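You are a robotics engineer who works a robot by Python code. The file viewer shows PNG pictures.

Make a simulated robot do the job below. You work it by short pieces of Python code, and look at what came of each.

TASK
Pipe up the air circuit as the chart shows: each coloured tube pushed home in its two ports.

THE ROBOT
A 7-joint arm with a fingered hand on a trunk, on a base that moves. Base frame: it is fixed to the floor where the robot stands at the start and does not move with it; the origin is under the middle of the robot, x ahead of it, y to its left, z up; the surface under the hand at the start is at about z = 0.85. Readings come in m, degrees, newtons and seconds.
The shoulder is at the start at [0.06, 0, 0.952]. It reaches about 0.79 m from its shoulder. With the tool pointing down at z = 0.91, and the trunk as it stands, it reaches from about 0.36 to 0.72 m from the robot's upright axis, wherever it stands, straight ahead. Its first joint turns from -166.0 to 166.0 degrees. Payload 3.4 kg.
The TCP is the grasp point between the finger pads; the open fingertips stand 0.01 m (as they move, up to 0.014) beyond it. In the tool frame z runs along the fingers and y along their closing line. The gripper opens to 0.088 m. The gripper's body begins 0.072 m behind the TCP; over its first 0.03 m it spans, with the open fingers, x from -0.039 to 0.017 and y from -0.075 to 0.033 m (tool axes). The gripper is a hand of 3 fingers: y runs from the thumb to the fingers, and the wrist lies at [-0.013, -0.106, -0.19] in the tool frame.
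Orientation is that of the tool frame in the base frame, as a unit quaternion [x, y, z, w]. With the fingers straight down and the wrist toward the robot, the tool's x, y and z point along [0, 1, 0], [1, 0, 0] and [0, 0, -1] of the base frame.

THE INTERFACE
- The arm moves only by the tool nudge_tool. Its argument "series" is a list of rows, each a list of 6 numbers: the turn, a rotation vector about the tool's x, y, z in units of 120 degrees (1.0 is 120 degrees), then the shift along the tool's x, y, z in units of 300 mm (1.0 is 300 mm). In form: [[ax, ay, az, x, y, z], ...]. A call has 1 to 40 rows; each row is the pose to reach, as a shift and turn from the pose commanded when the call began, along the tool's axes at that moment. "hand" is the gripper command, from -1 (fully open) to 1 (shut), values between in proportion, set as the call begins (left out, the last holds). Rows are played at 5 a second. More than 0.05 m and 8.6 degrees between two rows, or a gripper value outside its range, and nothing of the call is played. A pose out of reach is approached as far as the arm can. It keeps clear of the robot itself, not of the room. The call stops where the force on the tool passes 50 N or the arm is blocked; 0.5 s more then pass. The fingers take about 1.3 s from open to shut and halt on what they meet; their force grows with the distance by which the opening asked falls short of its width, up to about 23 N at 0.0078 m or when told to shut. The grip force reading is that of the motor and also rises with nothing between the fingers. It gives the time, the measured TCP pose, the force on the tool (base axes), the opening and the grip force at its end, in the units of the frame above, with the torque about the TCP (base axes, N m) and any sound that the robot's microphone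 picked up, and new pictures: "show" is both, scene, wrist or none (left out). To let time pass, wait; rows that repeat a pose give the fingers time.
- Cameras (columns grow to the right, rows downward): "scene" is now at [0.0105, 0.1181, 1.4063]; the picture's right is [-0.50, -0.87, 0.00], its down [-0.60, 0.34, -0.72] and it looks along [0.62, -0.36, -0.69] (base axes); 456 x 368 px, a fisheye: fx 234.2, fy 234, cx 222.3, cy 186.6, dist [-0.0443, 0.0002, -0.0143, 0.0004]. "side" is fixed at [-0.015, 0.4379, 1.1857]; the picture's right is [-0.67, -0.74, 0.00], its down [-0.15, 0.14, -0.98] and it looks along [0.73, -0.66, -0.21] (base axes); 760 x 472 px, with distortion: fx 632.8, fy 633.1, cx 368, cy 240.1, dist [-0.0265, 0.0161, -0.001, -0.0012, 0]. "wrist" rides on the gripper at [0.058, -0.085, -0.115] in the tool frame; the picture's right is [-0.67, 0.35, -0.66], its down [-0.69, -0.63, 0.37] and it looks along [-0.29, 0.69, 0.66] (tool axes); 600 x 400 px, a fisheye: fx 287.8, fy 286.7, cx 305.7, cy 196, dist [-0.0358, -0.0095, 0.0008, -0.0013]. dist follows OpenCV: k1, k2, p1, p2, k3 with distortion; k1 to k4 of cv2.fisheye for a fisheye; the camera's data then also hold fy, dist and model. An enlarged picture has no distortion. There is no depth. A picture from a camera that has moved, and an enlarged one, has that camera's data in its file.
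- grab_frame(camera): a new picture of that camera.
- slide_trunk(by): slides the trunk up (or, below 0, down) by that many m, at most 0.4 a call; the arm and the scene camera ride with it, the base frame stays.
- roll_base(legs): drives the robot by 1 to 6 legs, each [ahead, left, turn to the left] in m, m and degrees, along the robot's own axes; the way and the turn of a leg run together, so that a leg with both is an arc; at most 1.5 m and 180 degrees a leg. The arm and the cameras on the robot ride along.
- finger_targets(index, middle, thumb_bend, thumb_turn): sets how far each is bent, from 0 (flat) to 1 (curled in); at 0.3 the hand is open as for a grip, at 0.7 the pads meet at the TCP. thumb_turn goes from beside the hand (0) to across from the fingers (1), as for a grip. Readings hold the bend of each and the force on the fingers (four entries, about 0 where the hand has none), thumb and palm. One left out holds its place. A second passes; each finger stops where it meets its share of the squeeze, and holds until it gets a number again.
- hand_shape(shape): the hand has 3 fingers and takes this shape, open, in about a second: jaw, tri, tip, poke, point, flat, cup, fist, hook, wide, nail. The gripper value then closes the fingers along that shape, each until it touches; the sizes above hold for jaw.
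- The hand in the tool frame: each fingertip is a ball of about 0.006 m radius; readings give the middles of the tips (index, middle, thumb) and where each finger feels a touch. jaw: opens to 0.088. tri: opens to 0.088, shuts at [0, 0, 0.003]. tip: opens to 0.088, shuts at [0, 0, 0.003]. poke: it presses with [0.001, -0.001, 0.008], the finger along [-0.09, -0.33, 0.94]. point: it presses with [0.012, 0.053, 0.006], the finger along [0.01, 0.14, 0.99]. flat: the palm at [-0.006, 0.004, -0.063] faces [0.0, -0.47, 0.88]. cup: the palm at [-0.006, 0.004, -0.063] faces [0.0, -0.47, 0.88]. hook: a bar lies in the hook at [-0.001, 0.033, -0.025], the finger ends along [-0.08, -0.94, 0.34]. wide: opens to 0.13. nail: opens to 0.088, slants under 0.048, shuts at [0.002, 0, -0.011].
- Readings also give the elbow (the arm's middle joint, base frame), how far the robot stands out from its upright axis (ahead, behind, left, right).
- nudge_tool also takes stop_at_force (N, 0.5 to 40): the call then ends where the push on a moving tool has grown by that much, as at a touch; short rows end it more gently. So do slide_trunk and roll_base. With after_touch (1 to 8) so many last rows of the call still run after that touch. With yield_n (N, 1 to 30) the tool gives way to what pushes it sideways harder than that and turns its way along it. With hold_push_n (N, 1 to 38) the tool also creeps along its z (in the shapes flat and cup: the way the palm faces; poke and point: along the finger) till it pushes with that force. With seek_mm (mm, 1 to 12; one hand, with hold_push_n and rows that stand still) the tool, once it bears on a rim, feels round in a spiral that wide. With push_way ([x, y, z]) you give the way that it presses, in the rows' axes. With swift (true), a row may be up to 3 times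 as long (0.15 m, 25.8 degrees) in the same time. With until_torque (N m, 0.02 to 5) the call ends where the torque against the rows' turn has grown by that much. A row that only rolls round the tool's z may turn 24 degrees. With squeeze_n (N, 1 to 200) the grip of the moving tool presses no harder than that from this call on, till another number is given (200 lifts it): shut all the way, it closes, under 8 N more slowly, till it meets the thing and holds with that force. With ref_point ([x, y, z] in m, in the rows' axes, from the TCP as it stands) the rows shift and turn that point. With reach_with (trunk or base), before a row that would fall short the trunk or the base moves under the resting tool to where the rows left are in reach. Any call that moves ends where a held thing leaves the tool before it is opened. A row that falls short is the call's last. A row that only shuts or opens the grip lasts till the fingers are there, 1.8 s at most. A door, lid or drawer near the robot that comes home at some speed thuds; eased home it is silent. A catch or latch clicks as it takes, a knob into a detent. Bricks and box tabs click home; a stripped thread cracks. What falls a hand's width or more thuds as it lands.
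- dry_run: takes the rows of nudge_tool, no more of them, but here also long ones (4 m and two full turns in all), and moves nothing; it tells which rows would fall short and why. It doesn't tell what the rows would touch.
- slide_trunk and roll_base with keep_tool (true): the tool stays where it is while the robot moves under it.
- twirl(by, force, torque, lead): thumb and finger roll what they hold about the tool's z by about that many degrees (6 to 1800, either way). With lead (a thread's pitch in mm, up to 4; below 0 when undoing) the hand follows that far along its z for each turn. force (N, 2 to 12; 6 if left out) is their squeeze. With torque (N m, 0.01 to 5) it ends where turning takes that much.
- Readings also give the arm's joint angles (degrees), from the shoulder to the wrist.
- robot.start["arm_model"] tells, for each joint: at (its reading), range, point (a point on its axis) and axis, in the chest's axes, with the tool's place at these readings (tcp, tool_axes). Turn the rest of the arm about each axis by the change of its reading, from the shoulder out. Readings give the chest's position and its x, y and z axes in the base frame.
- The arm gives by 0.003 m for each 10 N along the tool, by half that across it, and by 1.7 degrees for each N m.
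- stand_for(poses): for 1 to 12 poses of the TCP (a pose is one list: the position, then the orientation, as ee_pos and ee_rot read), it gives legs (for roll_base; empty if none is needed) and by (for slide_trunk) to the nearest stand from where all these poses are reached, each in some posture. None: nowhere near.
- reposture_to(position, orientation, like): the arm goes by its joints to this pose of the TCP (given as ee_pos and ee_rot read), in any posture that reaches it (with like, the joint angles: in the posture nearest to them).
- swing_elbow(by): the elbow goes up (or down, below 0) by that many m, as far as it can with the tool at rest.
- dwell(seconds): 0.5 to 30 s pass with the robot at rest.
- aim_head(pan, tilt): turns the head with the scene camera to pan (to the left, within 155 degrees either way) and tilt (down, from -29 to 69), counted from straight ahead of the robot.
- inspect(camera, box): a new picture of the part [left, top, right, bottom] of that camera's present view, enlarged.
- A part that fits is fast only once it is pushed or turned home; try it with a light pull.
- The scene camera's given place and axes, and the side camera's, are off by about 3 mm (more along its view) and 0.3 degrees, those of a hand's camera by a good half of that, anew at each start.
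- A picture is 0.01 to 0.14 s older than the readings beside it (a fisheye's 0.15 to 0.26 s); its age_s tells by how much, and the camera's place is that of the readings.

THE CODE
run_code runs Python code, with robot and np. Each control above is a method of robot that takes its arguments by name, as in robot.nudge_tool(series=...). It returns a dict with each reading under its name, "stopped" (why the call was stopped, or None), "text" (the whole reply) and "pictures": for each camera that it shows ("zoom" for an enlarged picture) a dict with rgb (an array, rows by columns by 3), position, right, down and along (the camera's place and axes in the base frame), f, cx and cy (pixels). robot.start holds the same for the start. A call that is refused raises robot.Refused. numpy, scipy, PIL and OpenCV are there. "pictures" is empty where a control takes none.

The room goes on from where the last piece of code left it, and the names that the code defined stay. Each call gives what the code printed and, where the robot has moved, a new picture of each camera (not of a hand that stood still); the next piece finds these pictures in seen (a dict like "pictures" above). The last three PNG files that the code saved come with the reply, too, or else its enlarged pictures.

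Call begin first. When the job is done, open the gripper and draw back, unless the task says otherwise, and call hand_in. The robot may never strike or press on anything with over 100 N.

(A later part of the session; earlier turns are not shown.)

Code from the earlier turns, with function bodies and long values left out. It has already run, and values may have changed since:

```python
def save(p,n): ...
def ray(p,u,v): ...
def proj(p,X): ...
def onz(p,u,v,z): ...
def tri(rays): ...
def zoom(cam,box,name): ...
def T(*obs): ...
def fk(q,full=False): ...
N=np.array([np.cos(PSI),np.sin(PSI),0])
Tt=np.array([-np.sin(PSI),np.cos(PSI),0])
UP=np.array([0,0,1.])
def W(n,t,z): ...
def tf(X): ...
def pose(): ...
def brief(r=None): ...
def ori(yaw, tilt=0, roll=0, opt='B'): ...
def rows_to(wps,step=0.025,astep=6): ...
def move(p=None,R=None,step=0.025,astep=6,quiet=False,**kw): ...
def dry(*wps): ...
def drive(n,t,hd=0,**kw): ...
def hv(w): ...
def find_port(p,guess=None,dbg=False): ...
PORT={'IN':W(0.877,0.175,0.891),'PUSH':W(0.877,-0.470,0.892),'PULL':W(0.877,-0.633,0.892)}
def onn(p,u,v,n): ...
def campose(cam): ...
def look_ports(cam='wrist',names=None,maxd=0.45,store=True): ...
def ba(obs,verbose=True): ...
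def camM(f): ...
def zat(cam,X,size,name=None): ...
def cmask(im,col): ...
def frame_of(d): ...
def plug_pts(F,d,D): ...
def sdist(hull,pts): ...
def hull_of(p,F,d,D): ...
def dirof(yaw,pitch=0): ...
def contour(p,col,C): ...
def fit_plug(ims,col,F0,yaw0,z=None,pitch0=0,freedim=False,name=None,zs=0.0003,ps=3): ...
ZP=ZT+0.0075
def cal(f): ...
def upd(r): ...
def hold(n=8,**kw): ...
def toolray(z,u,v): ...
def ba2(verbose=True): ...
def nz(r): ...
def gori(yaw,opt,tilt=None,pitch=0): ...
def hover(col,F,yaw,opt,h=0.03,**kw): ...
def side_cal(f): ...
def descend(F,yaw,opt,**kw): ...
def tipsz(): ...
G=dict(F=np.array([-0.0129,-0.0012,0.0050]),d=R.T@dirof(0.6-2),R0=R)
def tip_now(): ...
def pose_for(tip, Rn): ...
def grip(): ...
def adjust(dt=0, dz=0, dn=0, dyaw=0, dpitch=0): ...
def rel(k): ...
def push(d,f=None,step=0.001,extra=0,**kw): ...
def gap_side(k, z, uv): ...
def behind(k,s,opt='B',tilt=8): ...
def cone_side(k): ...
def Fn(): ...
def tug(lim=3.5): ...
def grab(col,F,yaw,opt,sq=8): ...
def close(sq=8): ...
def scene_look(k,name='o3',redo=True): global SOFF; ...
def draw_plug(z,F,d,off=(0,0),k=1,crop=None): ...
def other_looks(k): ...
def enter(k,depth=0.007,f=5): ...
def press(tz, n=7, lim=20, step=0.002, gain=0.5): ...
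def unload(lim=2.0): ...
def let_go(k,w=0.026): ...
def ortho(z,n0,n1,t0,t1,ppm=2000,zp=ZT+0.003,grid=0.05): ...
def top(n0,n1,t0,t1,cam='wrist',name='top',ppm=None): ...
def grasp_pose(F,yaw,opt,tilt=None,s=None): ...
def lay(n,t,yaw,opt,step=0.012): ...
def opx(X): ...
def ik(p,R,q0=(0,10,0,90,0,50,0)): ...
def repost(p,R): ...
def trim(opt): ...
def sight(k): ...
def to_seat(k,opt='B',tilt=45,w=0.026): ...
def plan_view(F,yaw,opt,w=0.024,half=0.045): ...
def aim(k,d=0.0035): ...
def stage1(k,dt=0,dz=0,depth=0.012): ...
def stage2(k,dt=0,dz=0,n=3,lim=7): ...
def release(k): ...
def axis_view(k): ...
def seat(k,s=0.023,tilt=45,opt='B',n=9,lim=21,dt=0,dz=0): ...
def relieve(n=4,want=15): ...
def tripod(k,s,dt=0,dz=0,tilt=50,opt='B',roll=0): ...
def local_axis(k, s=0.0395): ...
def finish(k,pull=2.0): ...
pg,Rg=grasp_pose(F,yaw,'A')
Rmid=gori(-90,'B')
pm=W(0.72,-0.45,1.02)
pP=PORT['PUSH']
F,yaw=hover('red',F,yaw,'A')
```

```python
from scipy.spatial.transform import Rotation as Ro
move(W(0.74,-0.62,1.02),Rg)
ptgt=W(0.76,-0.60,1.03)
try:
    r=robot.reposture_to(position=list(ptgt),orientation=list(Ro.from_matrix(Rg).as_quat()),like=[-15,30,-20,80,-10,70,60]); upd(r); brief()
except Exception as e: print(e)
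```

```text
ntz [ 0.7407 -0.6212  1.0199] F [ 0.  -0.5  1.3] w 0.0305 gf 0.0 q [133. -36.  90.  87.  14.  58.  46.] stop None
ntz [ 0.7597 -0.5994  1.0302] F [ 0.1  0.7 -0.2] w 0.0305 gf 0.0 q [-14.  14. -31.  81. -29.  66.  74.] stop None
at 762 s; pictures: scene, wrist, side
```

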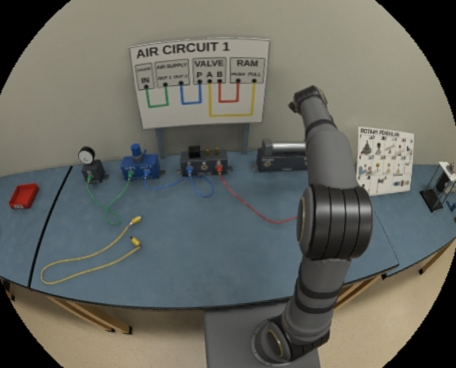

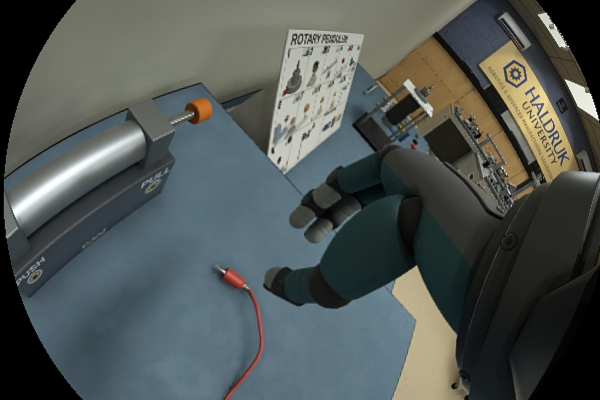

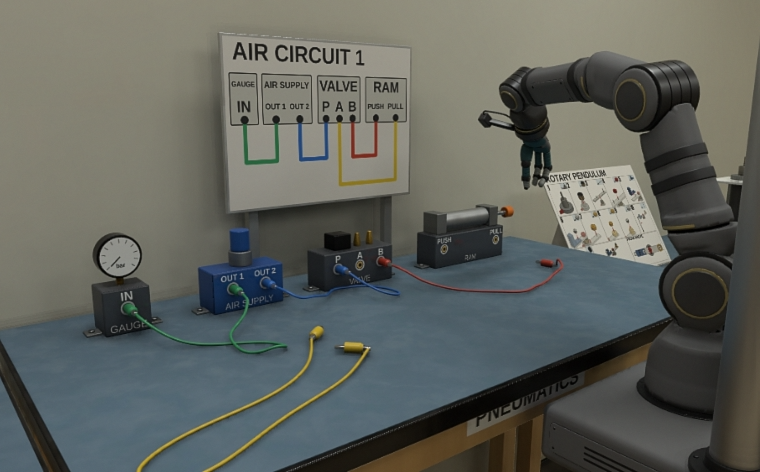

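```python
F=W(0.7605,-0.6472,ZP); yaw=10.7
pg,Rg=grasp_pose(F,yaw,'A')
move(pg+UP*0.08-N*0.01-Tt*0.0,Rg)
F,yaw=hover('red',F,yaw,'A',h=0.04)
```

```text
ntz [ 0.7414 -0.6492  0.941 ] F [0.3 0.  0.2] w 0.0305 gf 0.1 q [-10.  15. -34.  97. -30.  47.  76.] stop None
ntz [ 0.7519 -0.6484  0.9004] F [-0.1 -0.2 -0.2] w 0.0305 gf 0.0 q [-10.  21. -34.  98. -30.  42.  80.] stop None
F [ 0.7603 -0.6463  0.8569] yaw 11.9 pitch 0.0 cost 5.5
at 764 s; pictures: scene, wrist, side, hv.png
```

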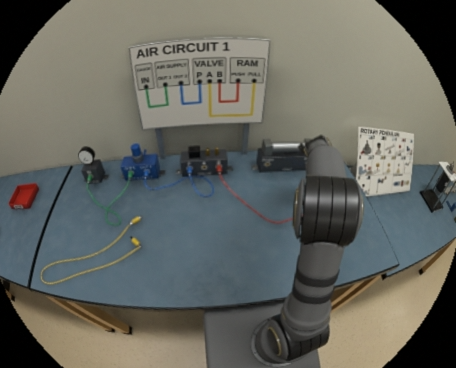

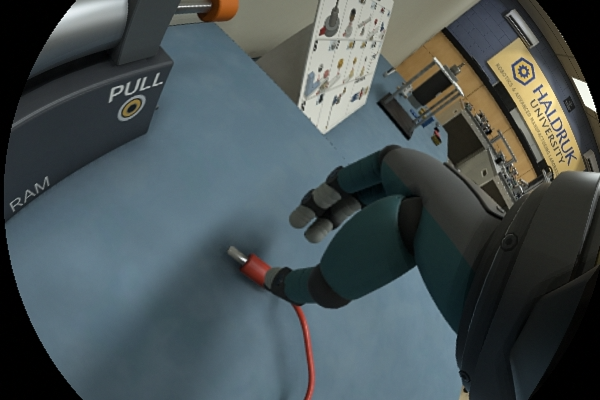

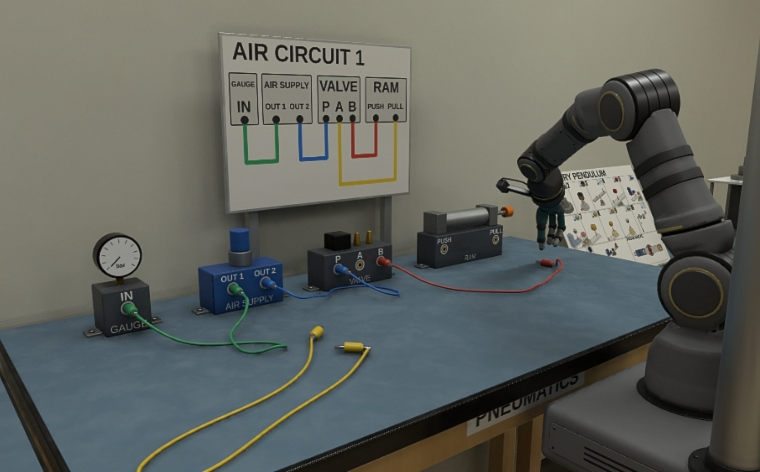

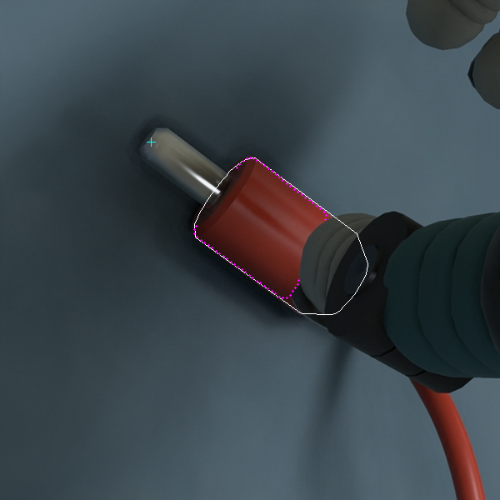

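```python
grab('red',F,yaw,'A')
```

```text
ntz [ 0.7491 -0.6478  0.8616] F [ 0.5 -0.9  1.8] w 0.0293 gf 0.1 q [-10.  24. -34. 103. -32.  35.  84.] stop stopped in row 12: the force on the tool changed by as much as was asked; the commanded pose now lies on the row's line, as far along as the tool got
 tips [[0.0052, 0.0198, 0.0028], [-0.0083, 0.0208, 0.0028], [0.0005, -0.0211, 0.0027]] touch [None, None, [-0.0047, -0.0233, 0.01]] ff [0.1, 0.0, 0.0, 0.0, 2.3, 0.0]
F [ 0.7594 -0.6476  0.8573] yaw 11.1 pitch -0.0 cost 6.2 
 F in tool [0.0097 0.0017 0.0054] yaw 11.083009664747795
at 769 s; pictures: scene, wrist, side, g0.png
```

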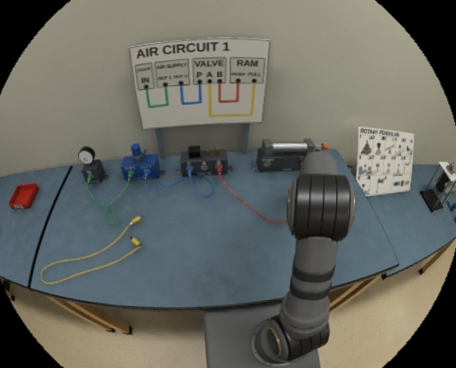

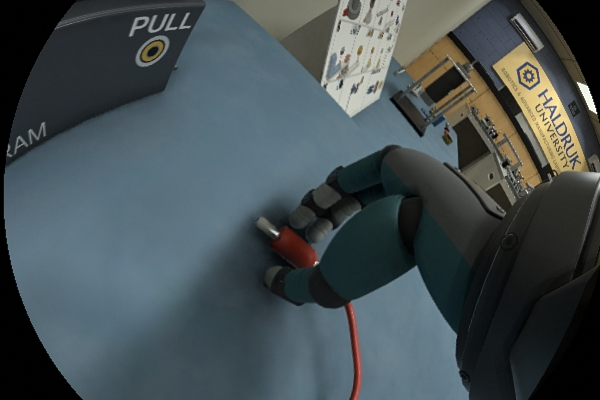

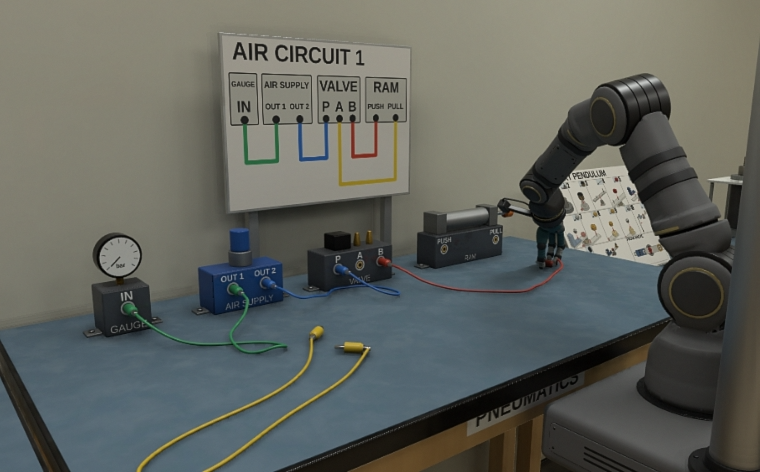

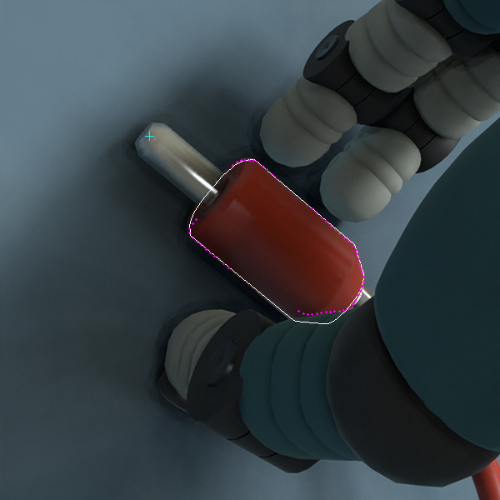

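```python
trim('A'); close()
p,R=pose(); move(p+UP*0.025,R,step=0.008); grip()
zat('wrist',pose()[0],0.08,'a1') if False else None
```

```text
ntz [ 0.7502 -0.6477  0.8608] F [ 0.3 -1.3  2.7] w 0.0138 gf 7.6 q [-10.  24. -34. 103. -32.  35.  84.] stop None
 tips [[0.0044, 0.0118, 0.0032], [-0.0086, 0.013, 0.0029], [-0.0004, -0.0107, 0.0019]] touch [[0.0053, 0.0078, 0.0026], [-0.01, 0.0089, 0.004], [-0.0011, -0.0079, 0.0049]] ff [4.6, 2.8, 0.0, 0.0, 8.2, 0.0]
 G [0.0097 0.001  0.0054] [0.9943 0.0117 0.1057]
ntz [ 0.7492 -0.6492  0.8833] F [-0.1 -0.2 -0.1] w 0.0137 gf 8.0 q [-10.  21. -34. 101. -31.  38.  82.] stop None
 w 0.0137 tips [[0.0044, 0.0118, 0.0032], [-0.009, 0.0115, 0.0023], [-0.0004, -0.0107, 0.0019]] touch [[0.0049, 0.0076, 0.0039], [-0.0093, 0.0081, 0.0028], [-0.0002, -0.0071, 0.0021]] ff [4.3, 1.9, 0.0, 0.0, 6.3, 0.0]
at 773 s; pictures: scene, wrist, side
```

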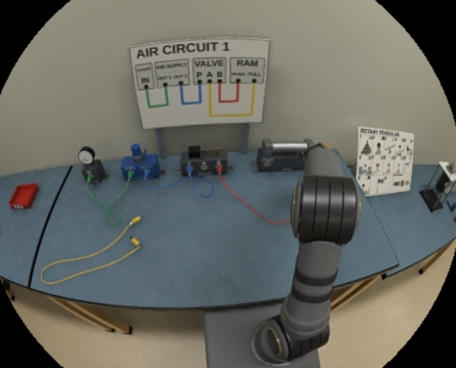

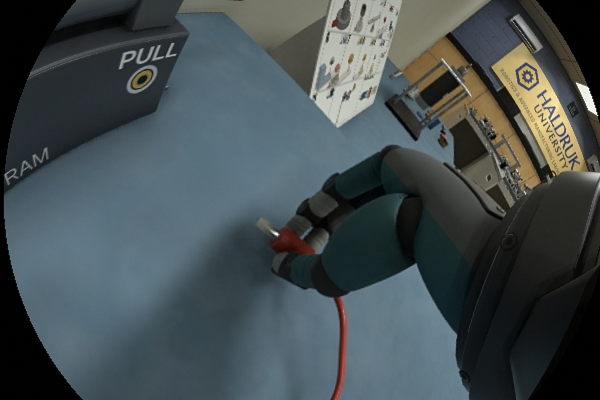

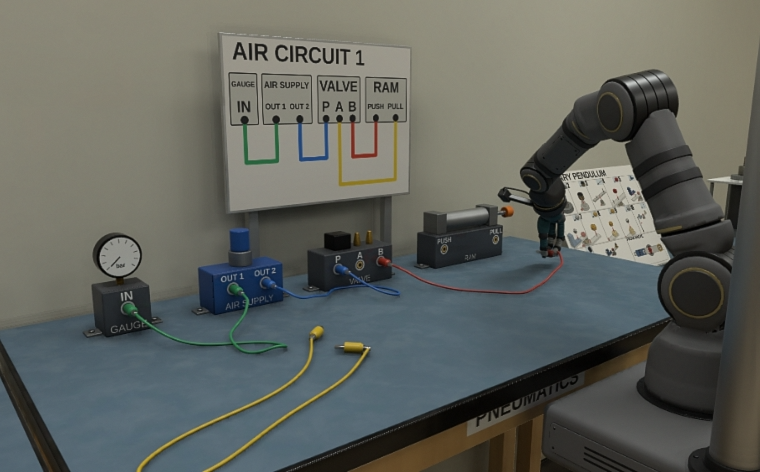

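```python
p,R=pose(); move(p+UP*0.02,R,step=0.01)
k='PUSH'
p,R=pose_for(PORT[k]-N*0.06+UP*0.01,gori(0,'A')); move(p,R,step=0.02)
p,R=pose_for(PORT[k]-N*0.025,gori(0,'A')); move(p,R,step=0.01); rel(k); grip()
print(G)
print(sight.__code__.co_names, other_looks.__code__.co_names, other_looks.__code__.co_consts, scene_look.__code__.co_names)
other_looks(k)
```

```text
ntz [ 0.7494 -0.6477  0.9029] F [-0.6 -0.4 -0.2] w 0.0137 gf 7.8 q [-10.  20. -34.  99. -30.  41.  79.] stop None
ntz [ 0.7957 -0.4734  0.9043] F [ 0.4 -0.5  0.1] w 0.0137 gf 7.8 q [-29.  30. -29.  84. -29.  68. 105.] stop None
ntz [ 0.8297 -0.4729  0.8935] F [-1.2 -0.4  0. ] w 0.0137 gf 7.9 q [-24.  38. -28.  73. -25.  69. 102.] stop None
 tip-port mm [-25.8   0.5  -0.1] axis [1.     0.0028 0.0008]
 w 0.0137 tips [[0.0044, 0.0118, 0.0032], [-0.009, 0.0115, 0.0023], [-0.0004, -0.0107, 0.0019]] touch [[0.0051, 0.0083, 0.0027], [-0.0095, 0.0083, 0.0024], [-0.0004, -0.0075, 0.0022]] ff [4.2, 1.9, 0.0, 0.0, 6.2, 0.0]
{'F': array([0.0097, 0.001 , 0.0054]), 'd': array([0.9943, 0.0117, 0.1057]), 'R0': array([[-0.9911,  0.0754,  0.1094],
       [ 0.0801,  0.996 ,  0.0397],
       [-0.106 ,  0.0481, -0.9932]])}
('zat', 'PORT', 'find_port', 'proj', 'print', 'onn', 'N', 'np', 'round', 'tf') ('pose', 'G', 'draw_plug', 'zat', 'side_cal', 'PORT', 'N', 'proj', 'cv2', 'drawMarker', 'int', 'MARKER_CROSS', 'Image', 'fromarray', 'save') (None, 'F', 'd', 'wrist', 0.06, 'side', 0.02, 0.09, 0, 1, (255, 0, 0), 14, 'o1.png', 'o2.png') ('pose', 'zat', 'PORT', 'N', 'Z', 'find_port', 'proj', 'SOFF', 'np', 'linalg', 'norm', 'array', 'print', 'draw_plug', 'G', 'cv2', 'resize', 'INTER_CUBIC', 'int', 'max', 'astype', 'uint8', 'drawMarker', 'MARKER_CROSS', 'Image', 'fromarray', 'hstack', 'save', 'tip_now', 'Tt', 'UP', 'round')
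at 778 s; pictures: scene, wrist, side, o1.png, o2.png
```

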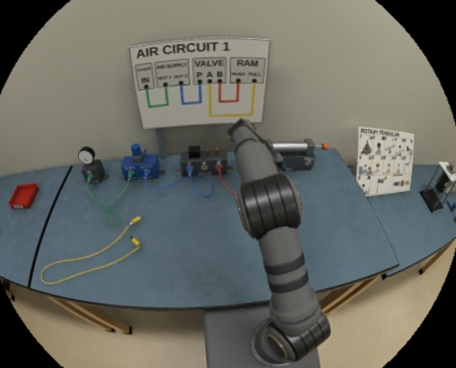

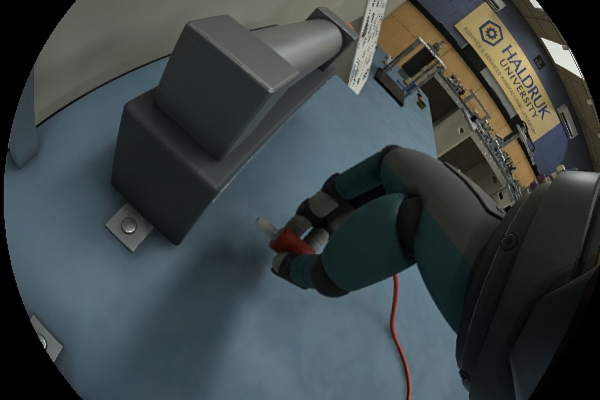

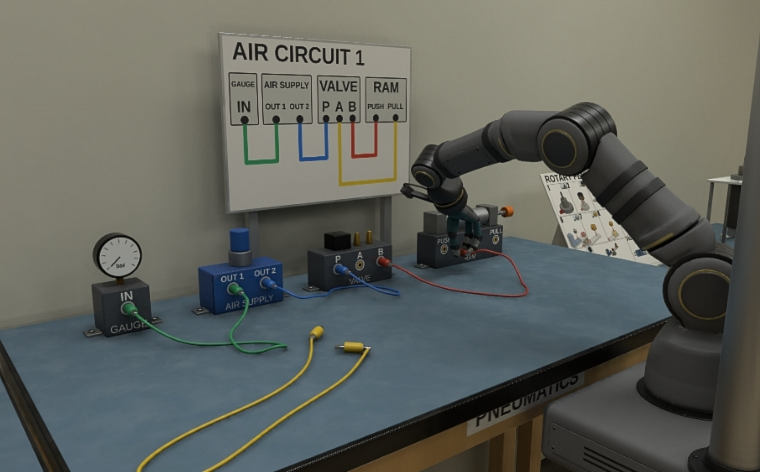

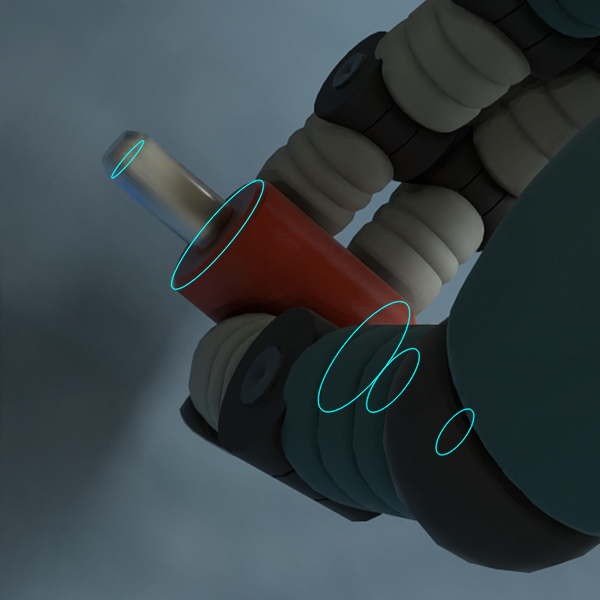

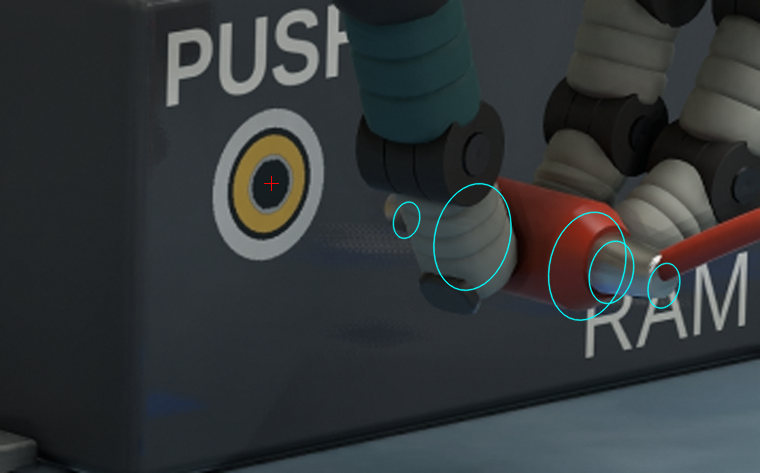

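```python
adjust(dt=0,dz=1.3)
aim(k,0.004)
other_looks(k)
try: scene_look(k)
except Exception as e: print(e)
```

```text
ntz [ 0.8522 -0.4736  0.892 ] F [ 0.  -0.4 -0.9] w 0.0131 gf 7.6 q [-22.  44. -27.  64. -23.  72. 100.] stop None
 tip-port mm [-3.3 -0.3 -0.3] axis [1.     0.0028 0.0008]
 model tip px [231. 172.] cone end px [332. 450.] per mm t [-8.3  0.5] z [ 1.2 -6.6]
at 781 s; pictures: scene, wrist, side, o1.png, o2.png, o3.png
```

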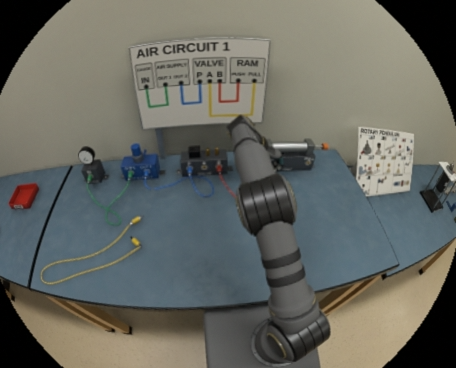

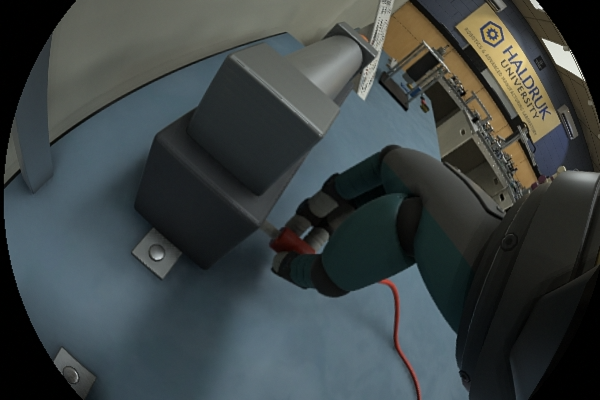

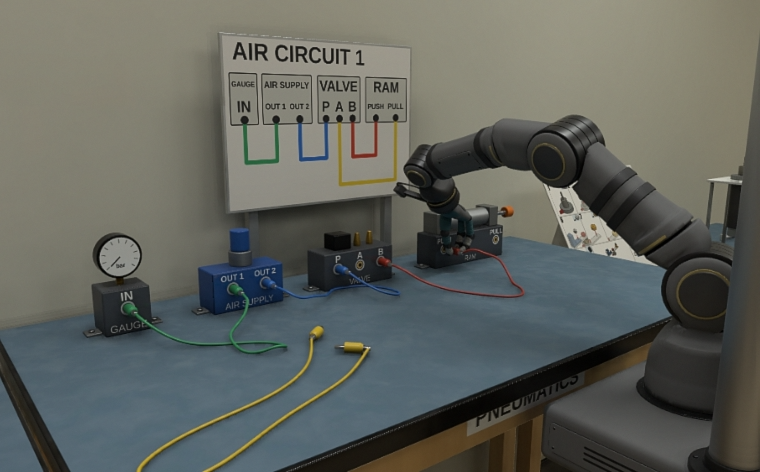

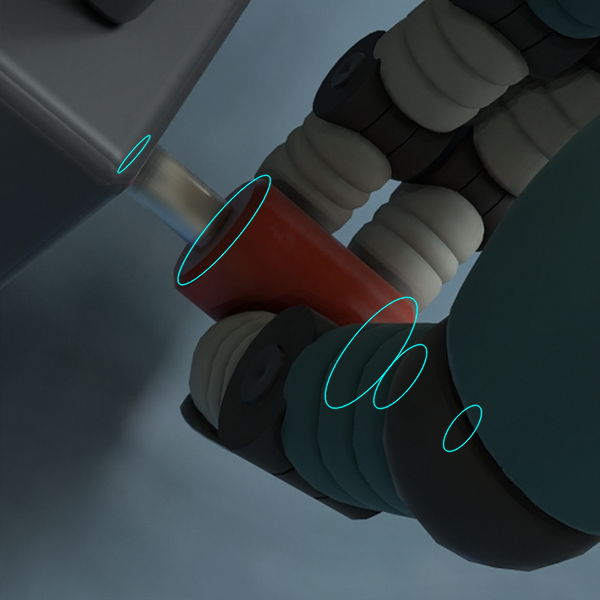

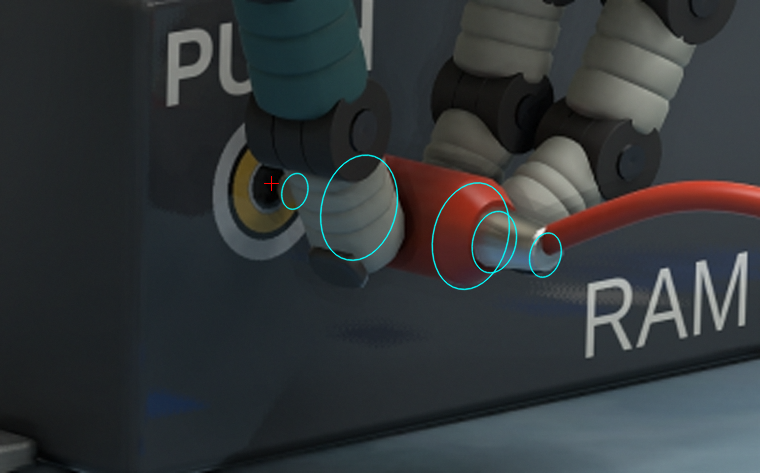

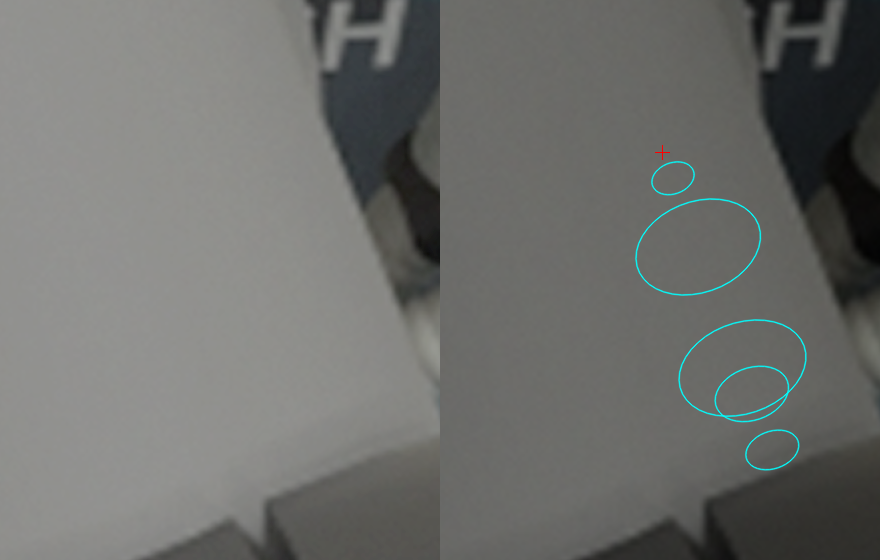

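```python
adjust(dz=0.6)
aim(k,0.003)
stage1(k,0,0)
other_looks(k)
```

```text
ntz [ 0.8524 -0.4733  0.8917] F [ 0.6  0.1 -0.3] w 0.0131 gf 7.8 q [-22.  44. -27.  64. -23.  72. 100.] stop None
 tip-port mm [-3.  0.  0.] axis [1.     0.0029 0.0028]
ntz [ 0.8619 -0.4732  0.8921] F [-3.   0.1  0.4] w 0.0131 gf 7.9 q [-20.  47. -26.  59. -22.  73.  99.] stop stopped in row 14: the force on the tool changed by as much as was asked; the commanded pose now lies on the row's line, as far along as the tool got
 tip-port mm [6.4 0.1 0.4] axis [1.     0.0029 0.0028]
 w 0.0131 tips [[0.0044, 0.0118, 0.0032], [-0.0091, 0.0133, 0.0031], [0.0001, -0.0112, 0.0019]] touch [[0.0049, 0.0074, 0.003], [-0.0098, 0.007, 0.0027], [0.0, -0.0062, 0.0021]] ff [3.7, 2.1, 0.0, 0.0, 6.5, 0.0]
at 785 s; pictures: scene, wrist, side, o1.png, o2.png
```

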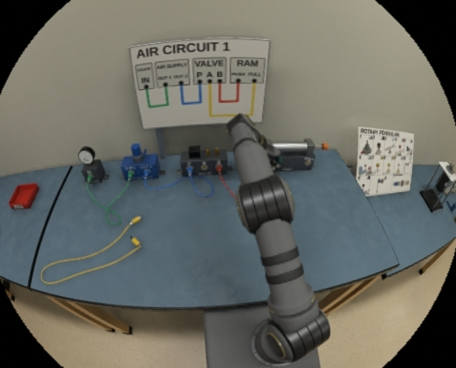

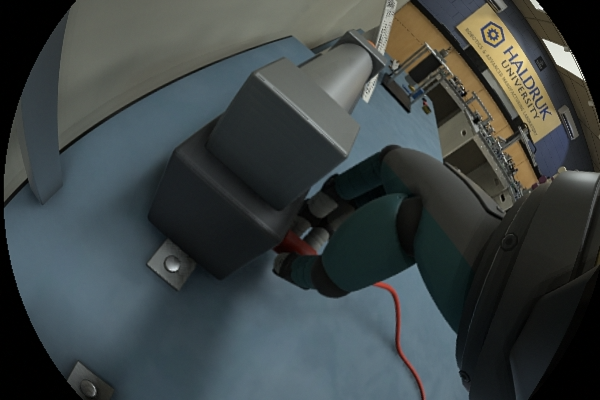

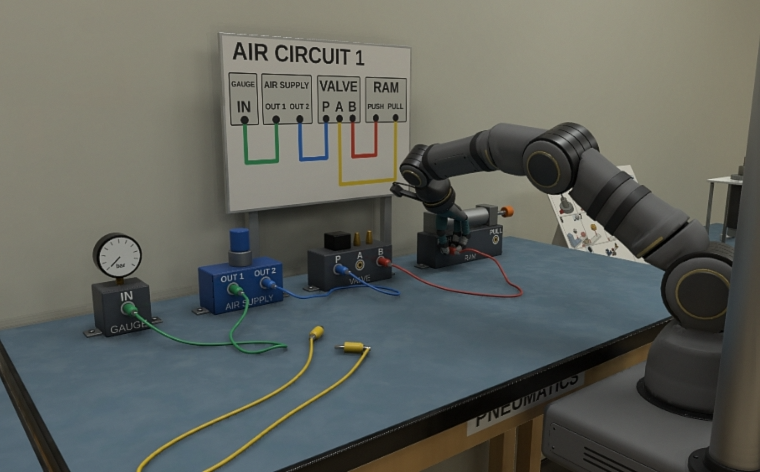

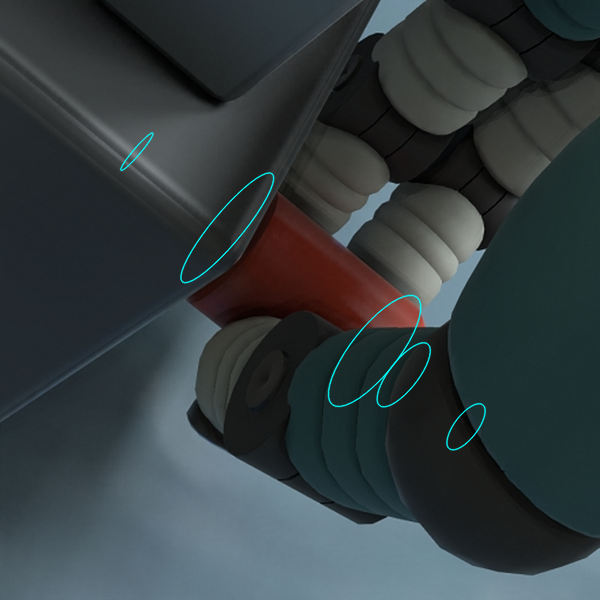

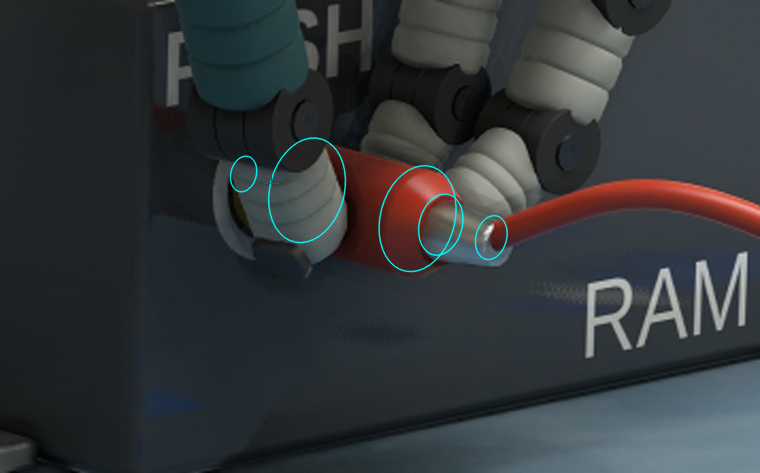

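```python
stage2(k,0,0,n=2)
release(k)
print(dry((PORT[k]-N*0.04+UP*0.035,ori(0,45,0,'A')),(PORT[k]-N*0.025,ori(0,48,0,'A')),(PORT[k]-N*0.01,ori(0,48,0,'A'))))
to_seat(k,'A')
local_axis(k,0.042)
```

```text
ntz [ 0.8621 -0.4737  0.8921] F [-6.4  0.1  0.6] w 0.011 gf 12.0 q [-20.  47. -26.  59. -22.  74.  99.] stop None
ntz [ 0.865  -0.4731  0.8932] F [-9.2  0.2  0.9] w 0.011 gf 12.1 q [-20.  48. -26.  58. -22.  74.  99.] stop None
 w 0.011 tips [[0.0056, 0.0117, 0.0027], [-0.0102, 0.0124, 0.0028], [0.0001, -0.0112, 0.0019]] touch [[0.0062, 0.0079, 0.0024], [-0.0108, 0.0075, 0.003], [0.0004, -0.0073, 0.0022]] ff [6.7, 3.7, 0.0, 0.0, 10.8, 0.1]
ntz [ 0.8611 -0.4725  0.8909] F [-2.6  0.4  0.9] w 0.0109 gf 12.1 q [-20.  47. -26.  59. -22.  73.  99.] stop None
ntz [ 0.8615 -0.4728  0.8905] F [-0.3 -0.1 -0.1] w 0.0254 gf 0.0 q [-20.  47. -26.  59. -22.  73.  99.] stop None
 tips [[0.0053, 0.0197, 0.003], [-0.0087, 0.0191, 0.0026], [0.0002, -0.019, 0.0015]] touch None ff [0.1, 0.0, 0.1, 0.0, 0.1, 0.0]
ntz [ 0.8376 -0.4737  0.921 ] F [0.1 1.3 0.5] w 0.0254 gf 0.1 q [-23.  38. -28.  68. -24.  73.  99.] stop None
every row is in reach
fingertips at the last pose, as now bent (base frame): [[0.828, -0.567, 0.892], [0.818, -0.566, 0.881], [0.827, -0.528, 0.889]]
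ntz [ 0.8376 -0.4737  0.9211] F [-0.6 -0.5  0.2] w 0.0245 gf 0.0 q [-23.  38. -28.  67. -24.  74.  99.] stop None
 tips [[0.007, 0.0175, 0.0041], [-0.0082, 0.0186, 0.0033], [0.0004, -0.0191, 0.0028]] touch None ff [0.1, 0.0, 0.0, 0.0, 0.0, 0.0]
every row is in reach
fingertips at the last pose, as now bent (base frame): [[0.821, -0.565, 0.894], [0.81, -0.566, 0.885], [0.818, -0.528, 0.89]]
ntz [ 0.8383 -0.475   0.9262] F [-0.5 -0.7  0. ] w 0.0248 gf 0.1 q [-46.  22. -46. 107. -55.  33. 154.] stop None
 wrist px per mm t [-2.9  6.6] z [-0.2 -4.3] n [-7.3 -2.4] axis px [442. 313.]
 side px per mm t [-5.3  1. ] z [ 0.2 -7.2] n [-5.3 -1.4] axis px [489. 239.]
at 796 s; pictures: scene, wrist, side, g1.png, g2.png
```

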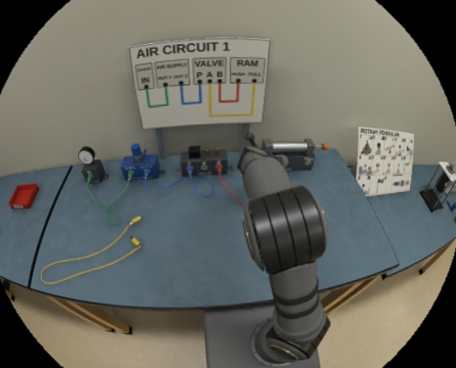

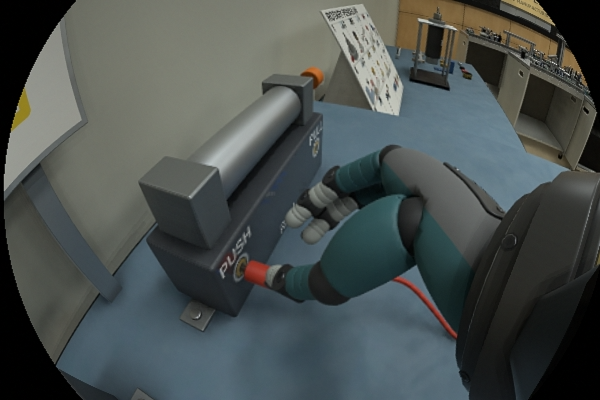

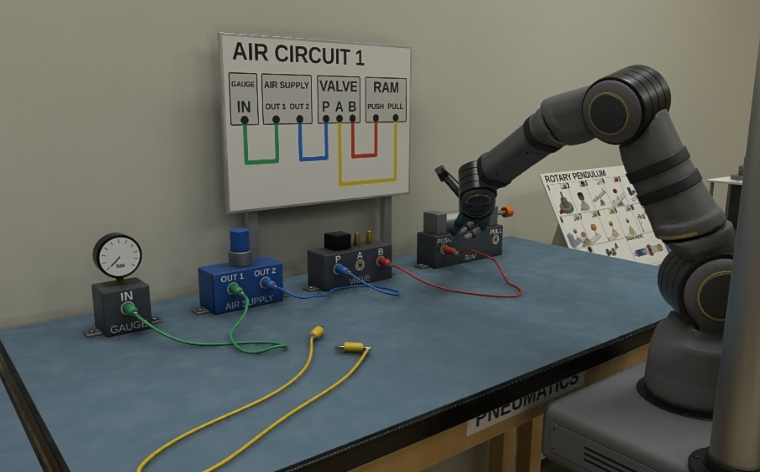

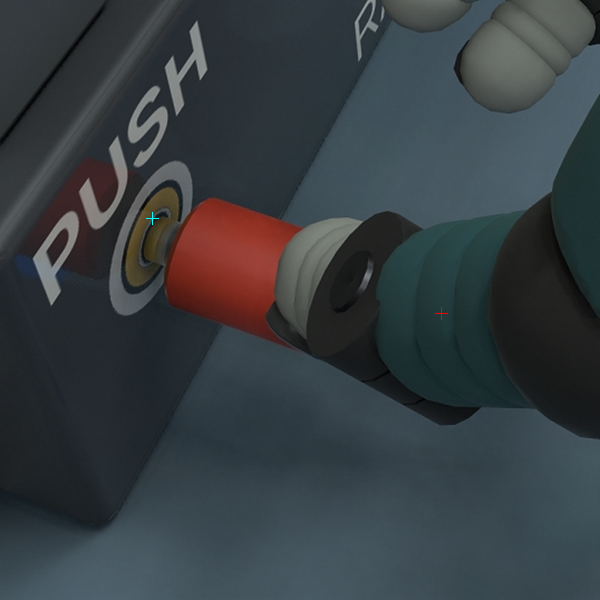

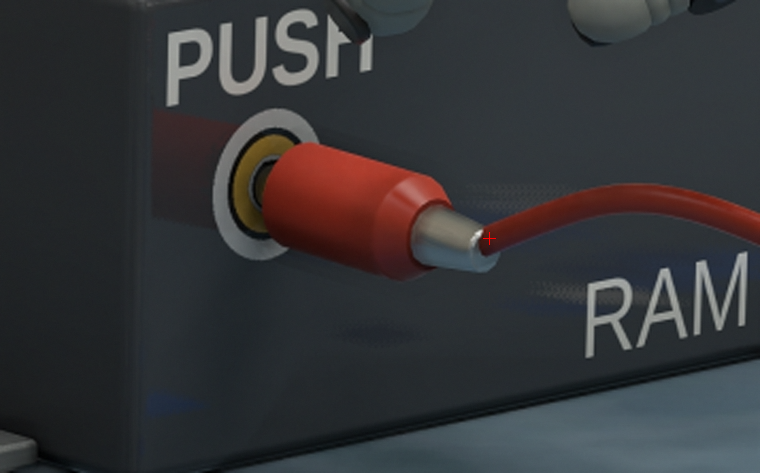

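```python
tripod(k,0.026,0.8,0.7,tilt=46,opt='A')
r=hold(8,hand=1,squeeze_n=22); grip()
local_axis(k,0.0415)
```

```text
ntz [ 0.8521 -0.4737  0.8927] F [-0.2  0.3  0.8] w 0.0248 gf 0.1 q [-45.  29. -46. 106. -56.  28. 160.] stop None
ntz [ 0.8515 -0.4719  0.8945] F [-0.2  0.4  4.2] w 0.0063 gf 21.9 q [-46.  29. -46. 106. -56.  28. 161.] stop None
 tips [[0.0072, 0.0068, 0.0028], [-0.0094, 0.0095, 0.003], [0.0002, -0.009, 0.0016]] touch [[0.0059, 0.0049, 0.0051], [-0.008, 0.0064, 0.0029], [0.0002, -0.0051, 0.0029]] ff [10.6, 8.1, 0.1, 0.0, 18.1, 0.0]
 w 0.0063 tips [[0.0072, 0.0068, 0.0028], [-0.0094, 0.0095, 0.003], [0.0002, -0.009, 0.0016]] touch [[0.0059, 0.0049, 0.0051], [-0.008, 0.0064, 0.0029], [0.0002, -0.0051, 0.0029]] ff [10.6, 8.1, 0.1, 0.0, 18.1, 0.0]
 wrist px per mm t [-2.5  6.4] z [ 0.1 -5.1] n [-7.8 -2.2] axis px [433. 319.]
 side px per mm t [-5.3  1. ] z [ 0.2 -7.2] n [-5.3 -1.4] axis px [487. 238.]
at 802 s; pictures: scene, wrist, side, g1.png, g2.png
```

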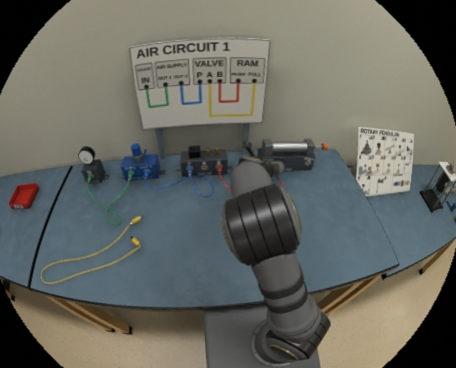

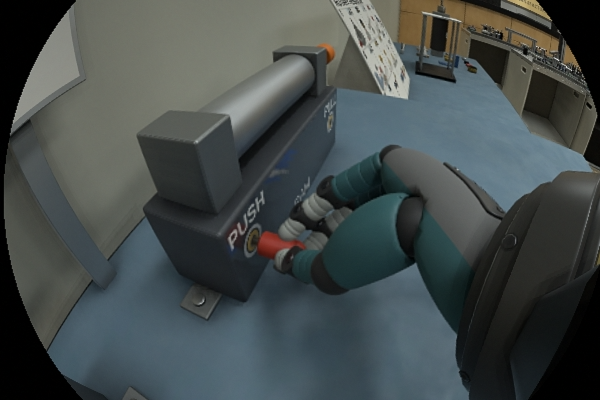

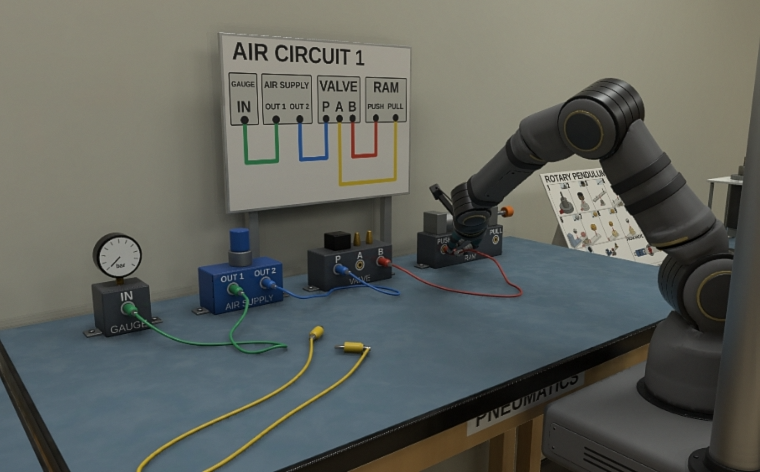

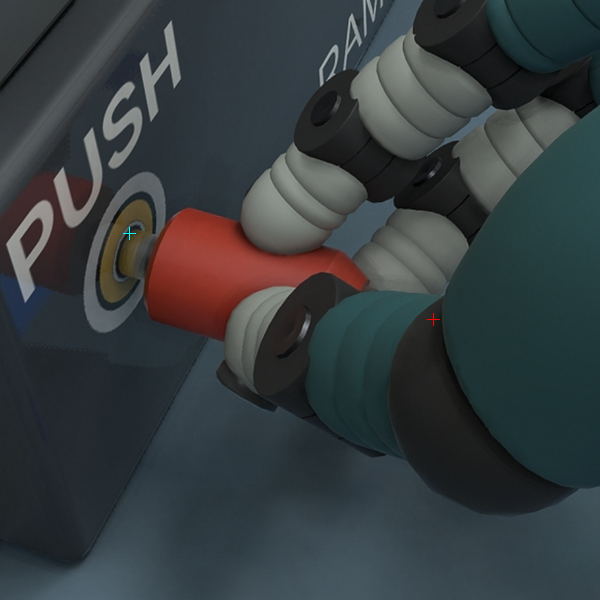

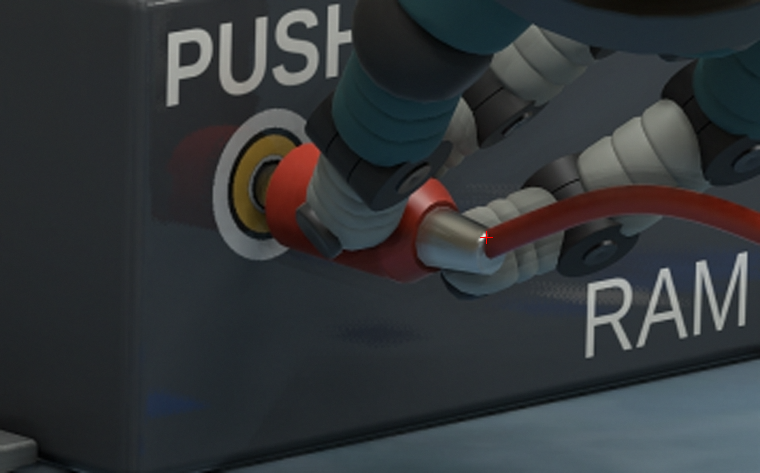

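```python
r=hold(5,hand=hv(0.024))
tripod(k,0.0265,0.8,-2.0,tilt=46,opt='A')
r=hold(8,hand=1,squeeze_n=22); grip()
local_axis(k,0.0415)
```

```text
ntz [ 0.8521 -0.4736  0.8917] F [-0.6  0.8 -0.2] w 0.0261 gf 0.1 q [-45.  30. -46. 106. -56.  28. 161.] stop None
 tips [[0.0066, 0.0182, 0.0033], [-0.0071, 0.0185, 0.0028], [-0.0004, -0.0196, 0.0019]] touch None ff [0.0, 0.0, 0.0, 0.0, 0.1, 0.0]
ntz [ 0.8499 -0.4754  0.8911] F [-0.8  0.8 -0.8] w 0.0261 gf 0.0 q [-46.  30. -48. 107. -57.  27. 163.] stop None
ntz [ 0.8503 -0.4747  0.889 ] F [-0.1 -0.1  0. ] w 0.0261 gf 0.1 q [-46.  30. -47. 107. -56.  27. 162.] stop None
ntz [ 0.8498 -0.4732  0.8848] F [-4.5  0.  -5.1] w 0.0022 gf 20.5 q [-46.  30. -47. 107. -56.  27. 162.] stop None
 tips [[0.0056, 0.0089, 0.0048], [-0.0085, -0.0027, -0.0007], [0.0003, -0.006, 0.0005]] touch [[0.0075, 0.0085, 0.0019], None, [0.0005, -0.0048, 0.0002]] ff [15.9, 0.1, 0.1, 0.0, 16.5, 0.0]
 w 0.0022 tips [[0.0056, 0.0089, 0.0048], [-0.0085, -0.0027, -0.0007], [0.0003, -0.006, 0.0005]] touch [[0.0075, 0.0085, 0.0019], None, [0.0005, -0.0048, 0.0002]] ff [15.9, 0.1, 0.1, 0.0, 16.5, 0.0]
 wrist px per mm t [-2.6  6.2] z [ 0.1 -5.3] n [-7.8 -2.2] axis px [436. 319.]
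 side px per mm t [-5.3  1. ] z [ 0.2 -7.2] n [-5.3 -1.4] axis px [487. 238.]
at 810 s; pictures: scene, wrist, side, g1.png, g2.png
```

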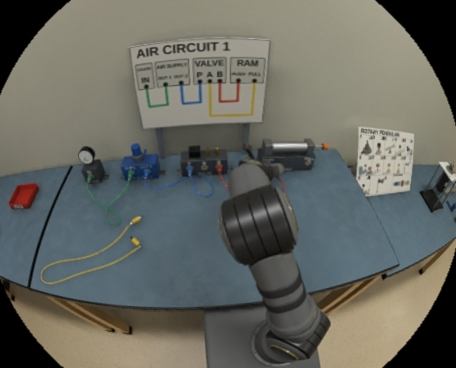

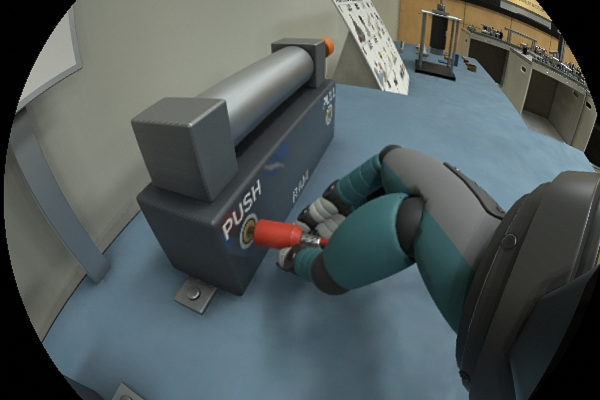

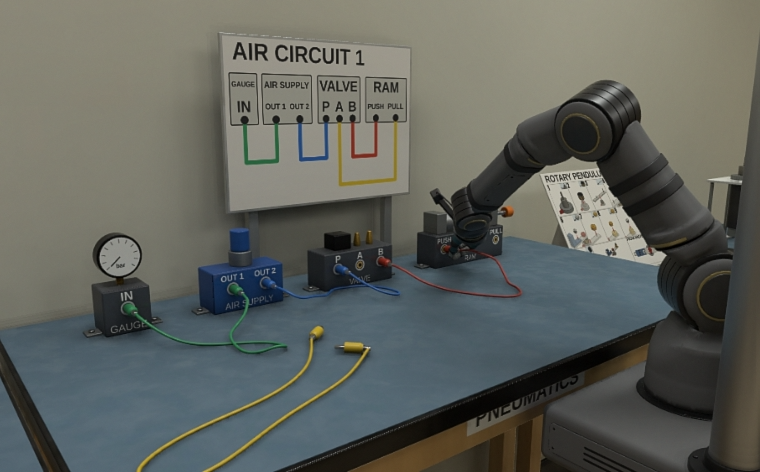

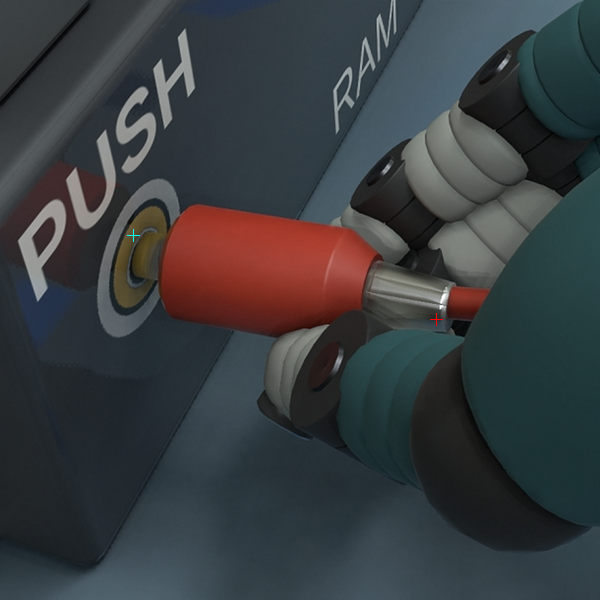

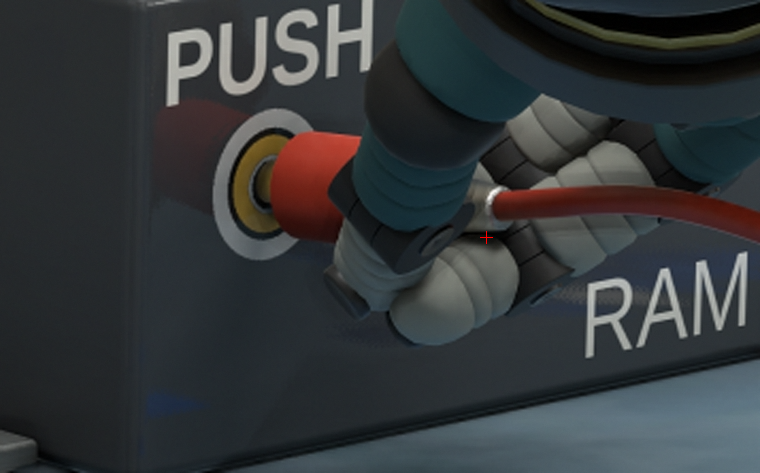

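```python
r=hold(6,hand=hv(0.024))
local_axis(k,0.0425)
```

```text
ntz [ 0.8487 -0.4749  0.8835] F [-0.3 -0.1 -0.1] w 0.025 gf 0.1 q [-46.  30. -47. 107. -56.  27. 162.] stop None
 tips [[0.0081, 0.0179, 0.003], [-0.0081, 0.0188, 0.0031], [0.0002, -0.0196, 0.0033]] touch None ff [0.0, 0.1, 0.0, 0.0, 0.0, 0.1]
 wrist px per mm t [-2.6  6.2] z [ 0.1 -5.3] n [-7.8 -2.2] axis px [445. 322.]
 side px per mm t [-5.3  1. ] z [ 0.2 -7.2] n [-5.3 -1.4] axis px [492. 239.]
at 813 s; pictures: scene, wrist, side, g1.png, g2.png
```

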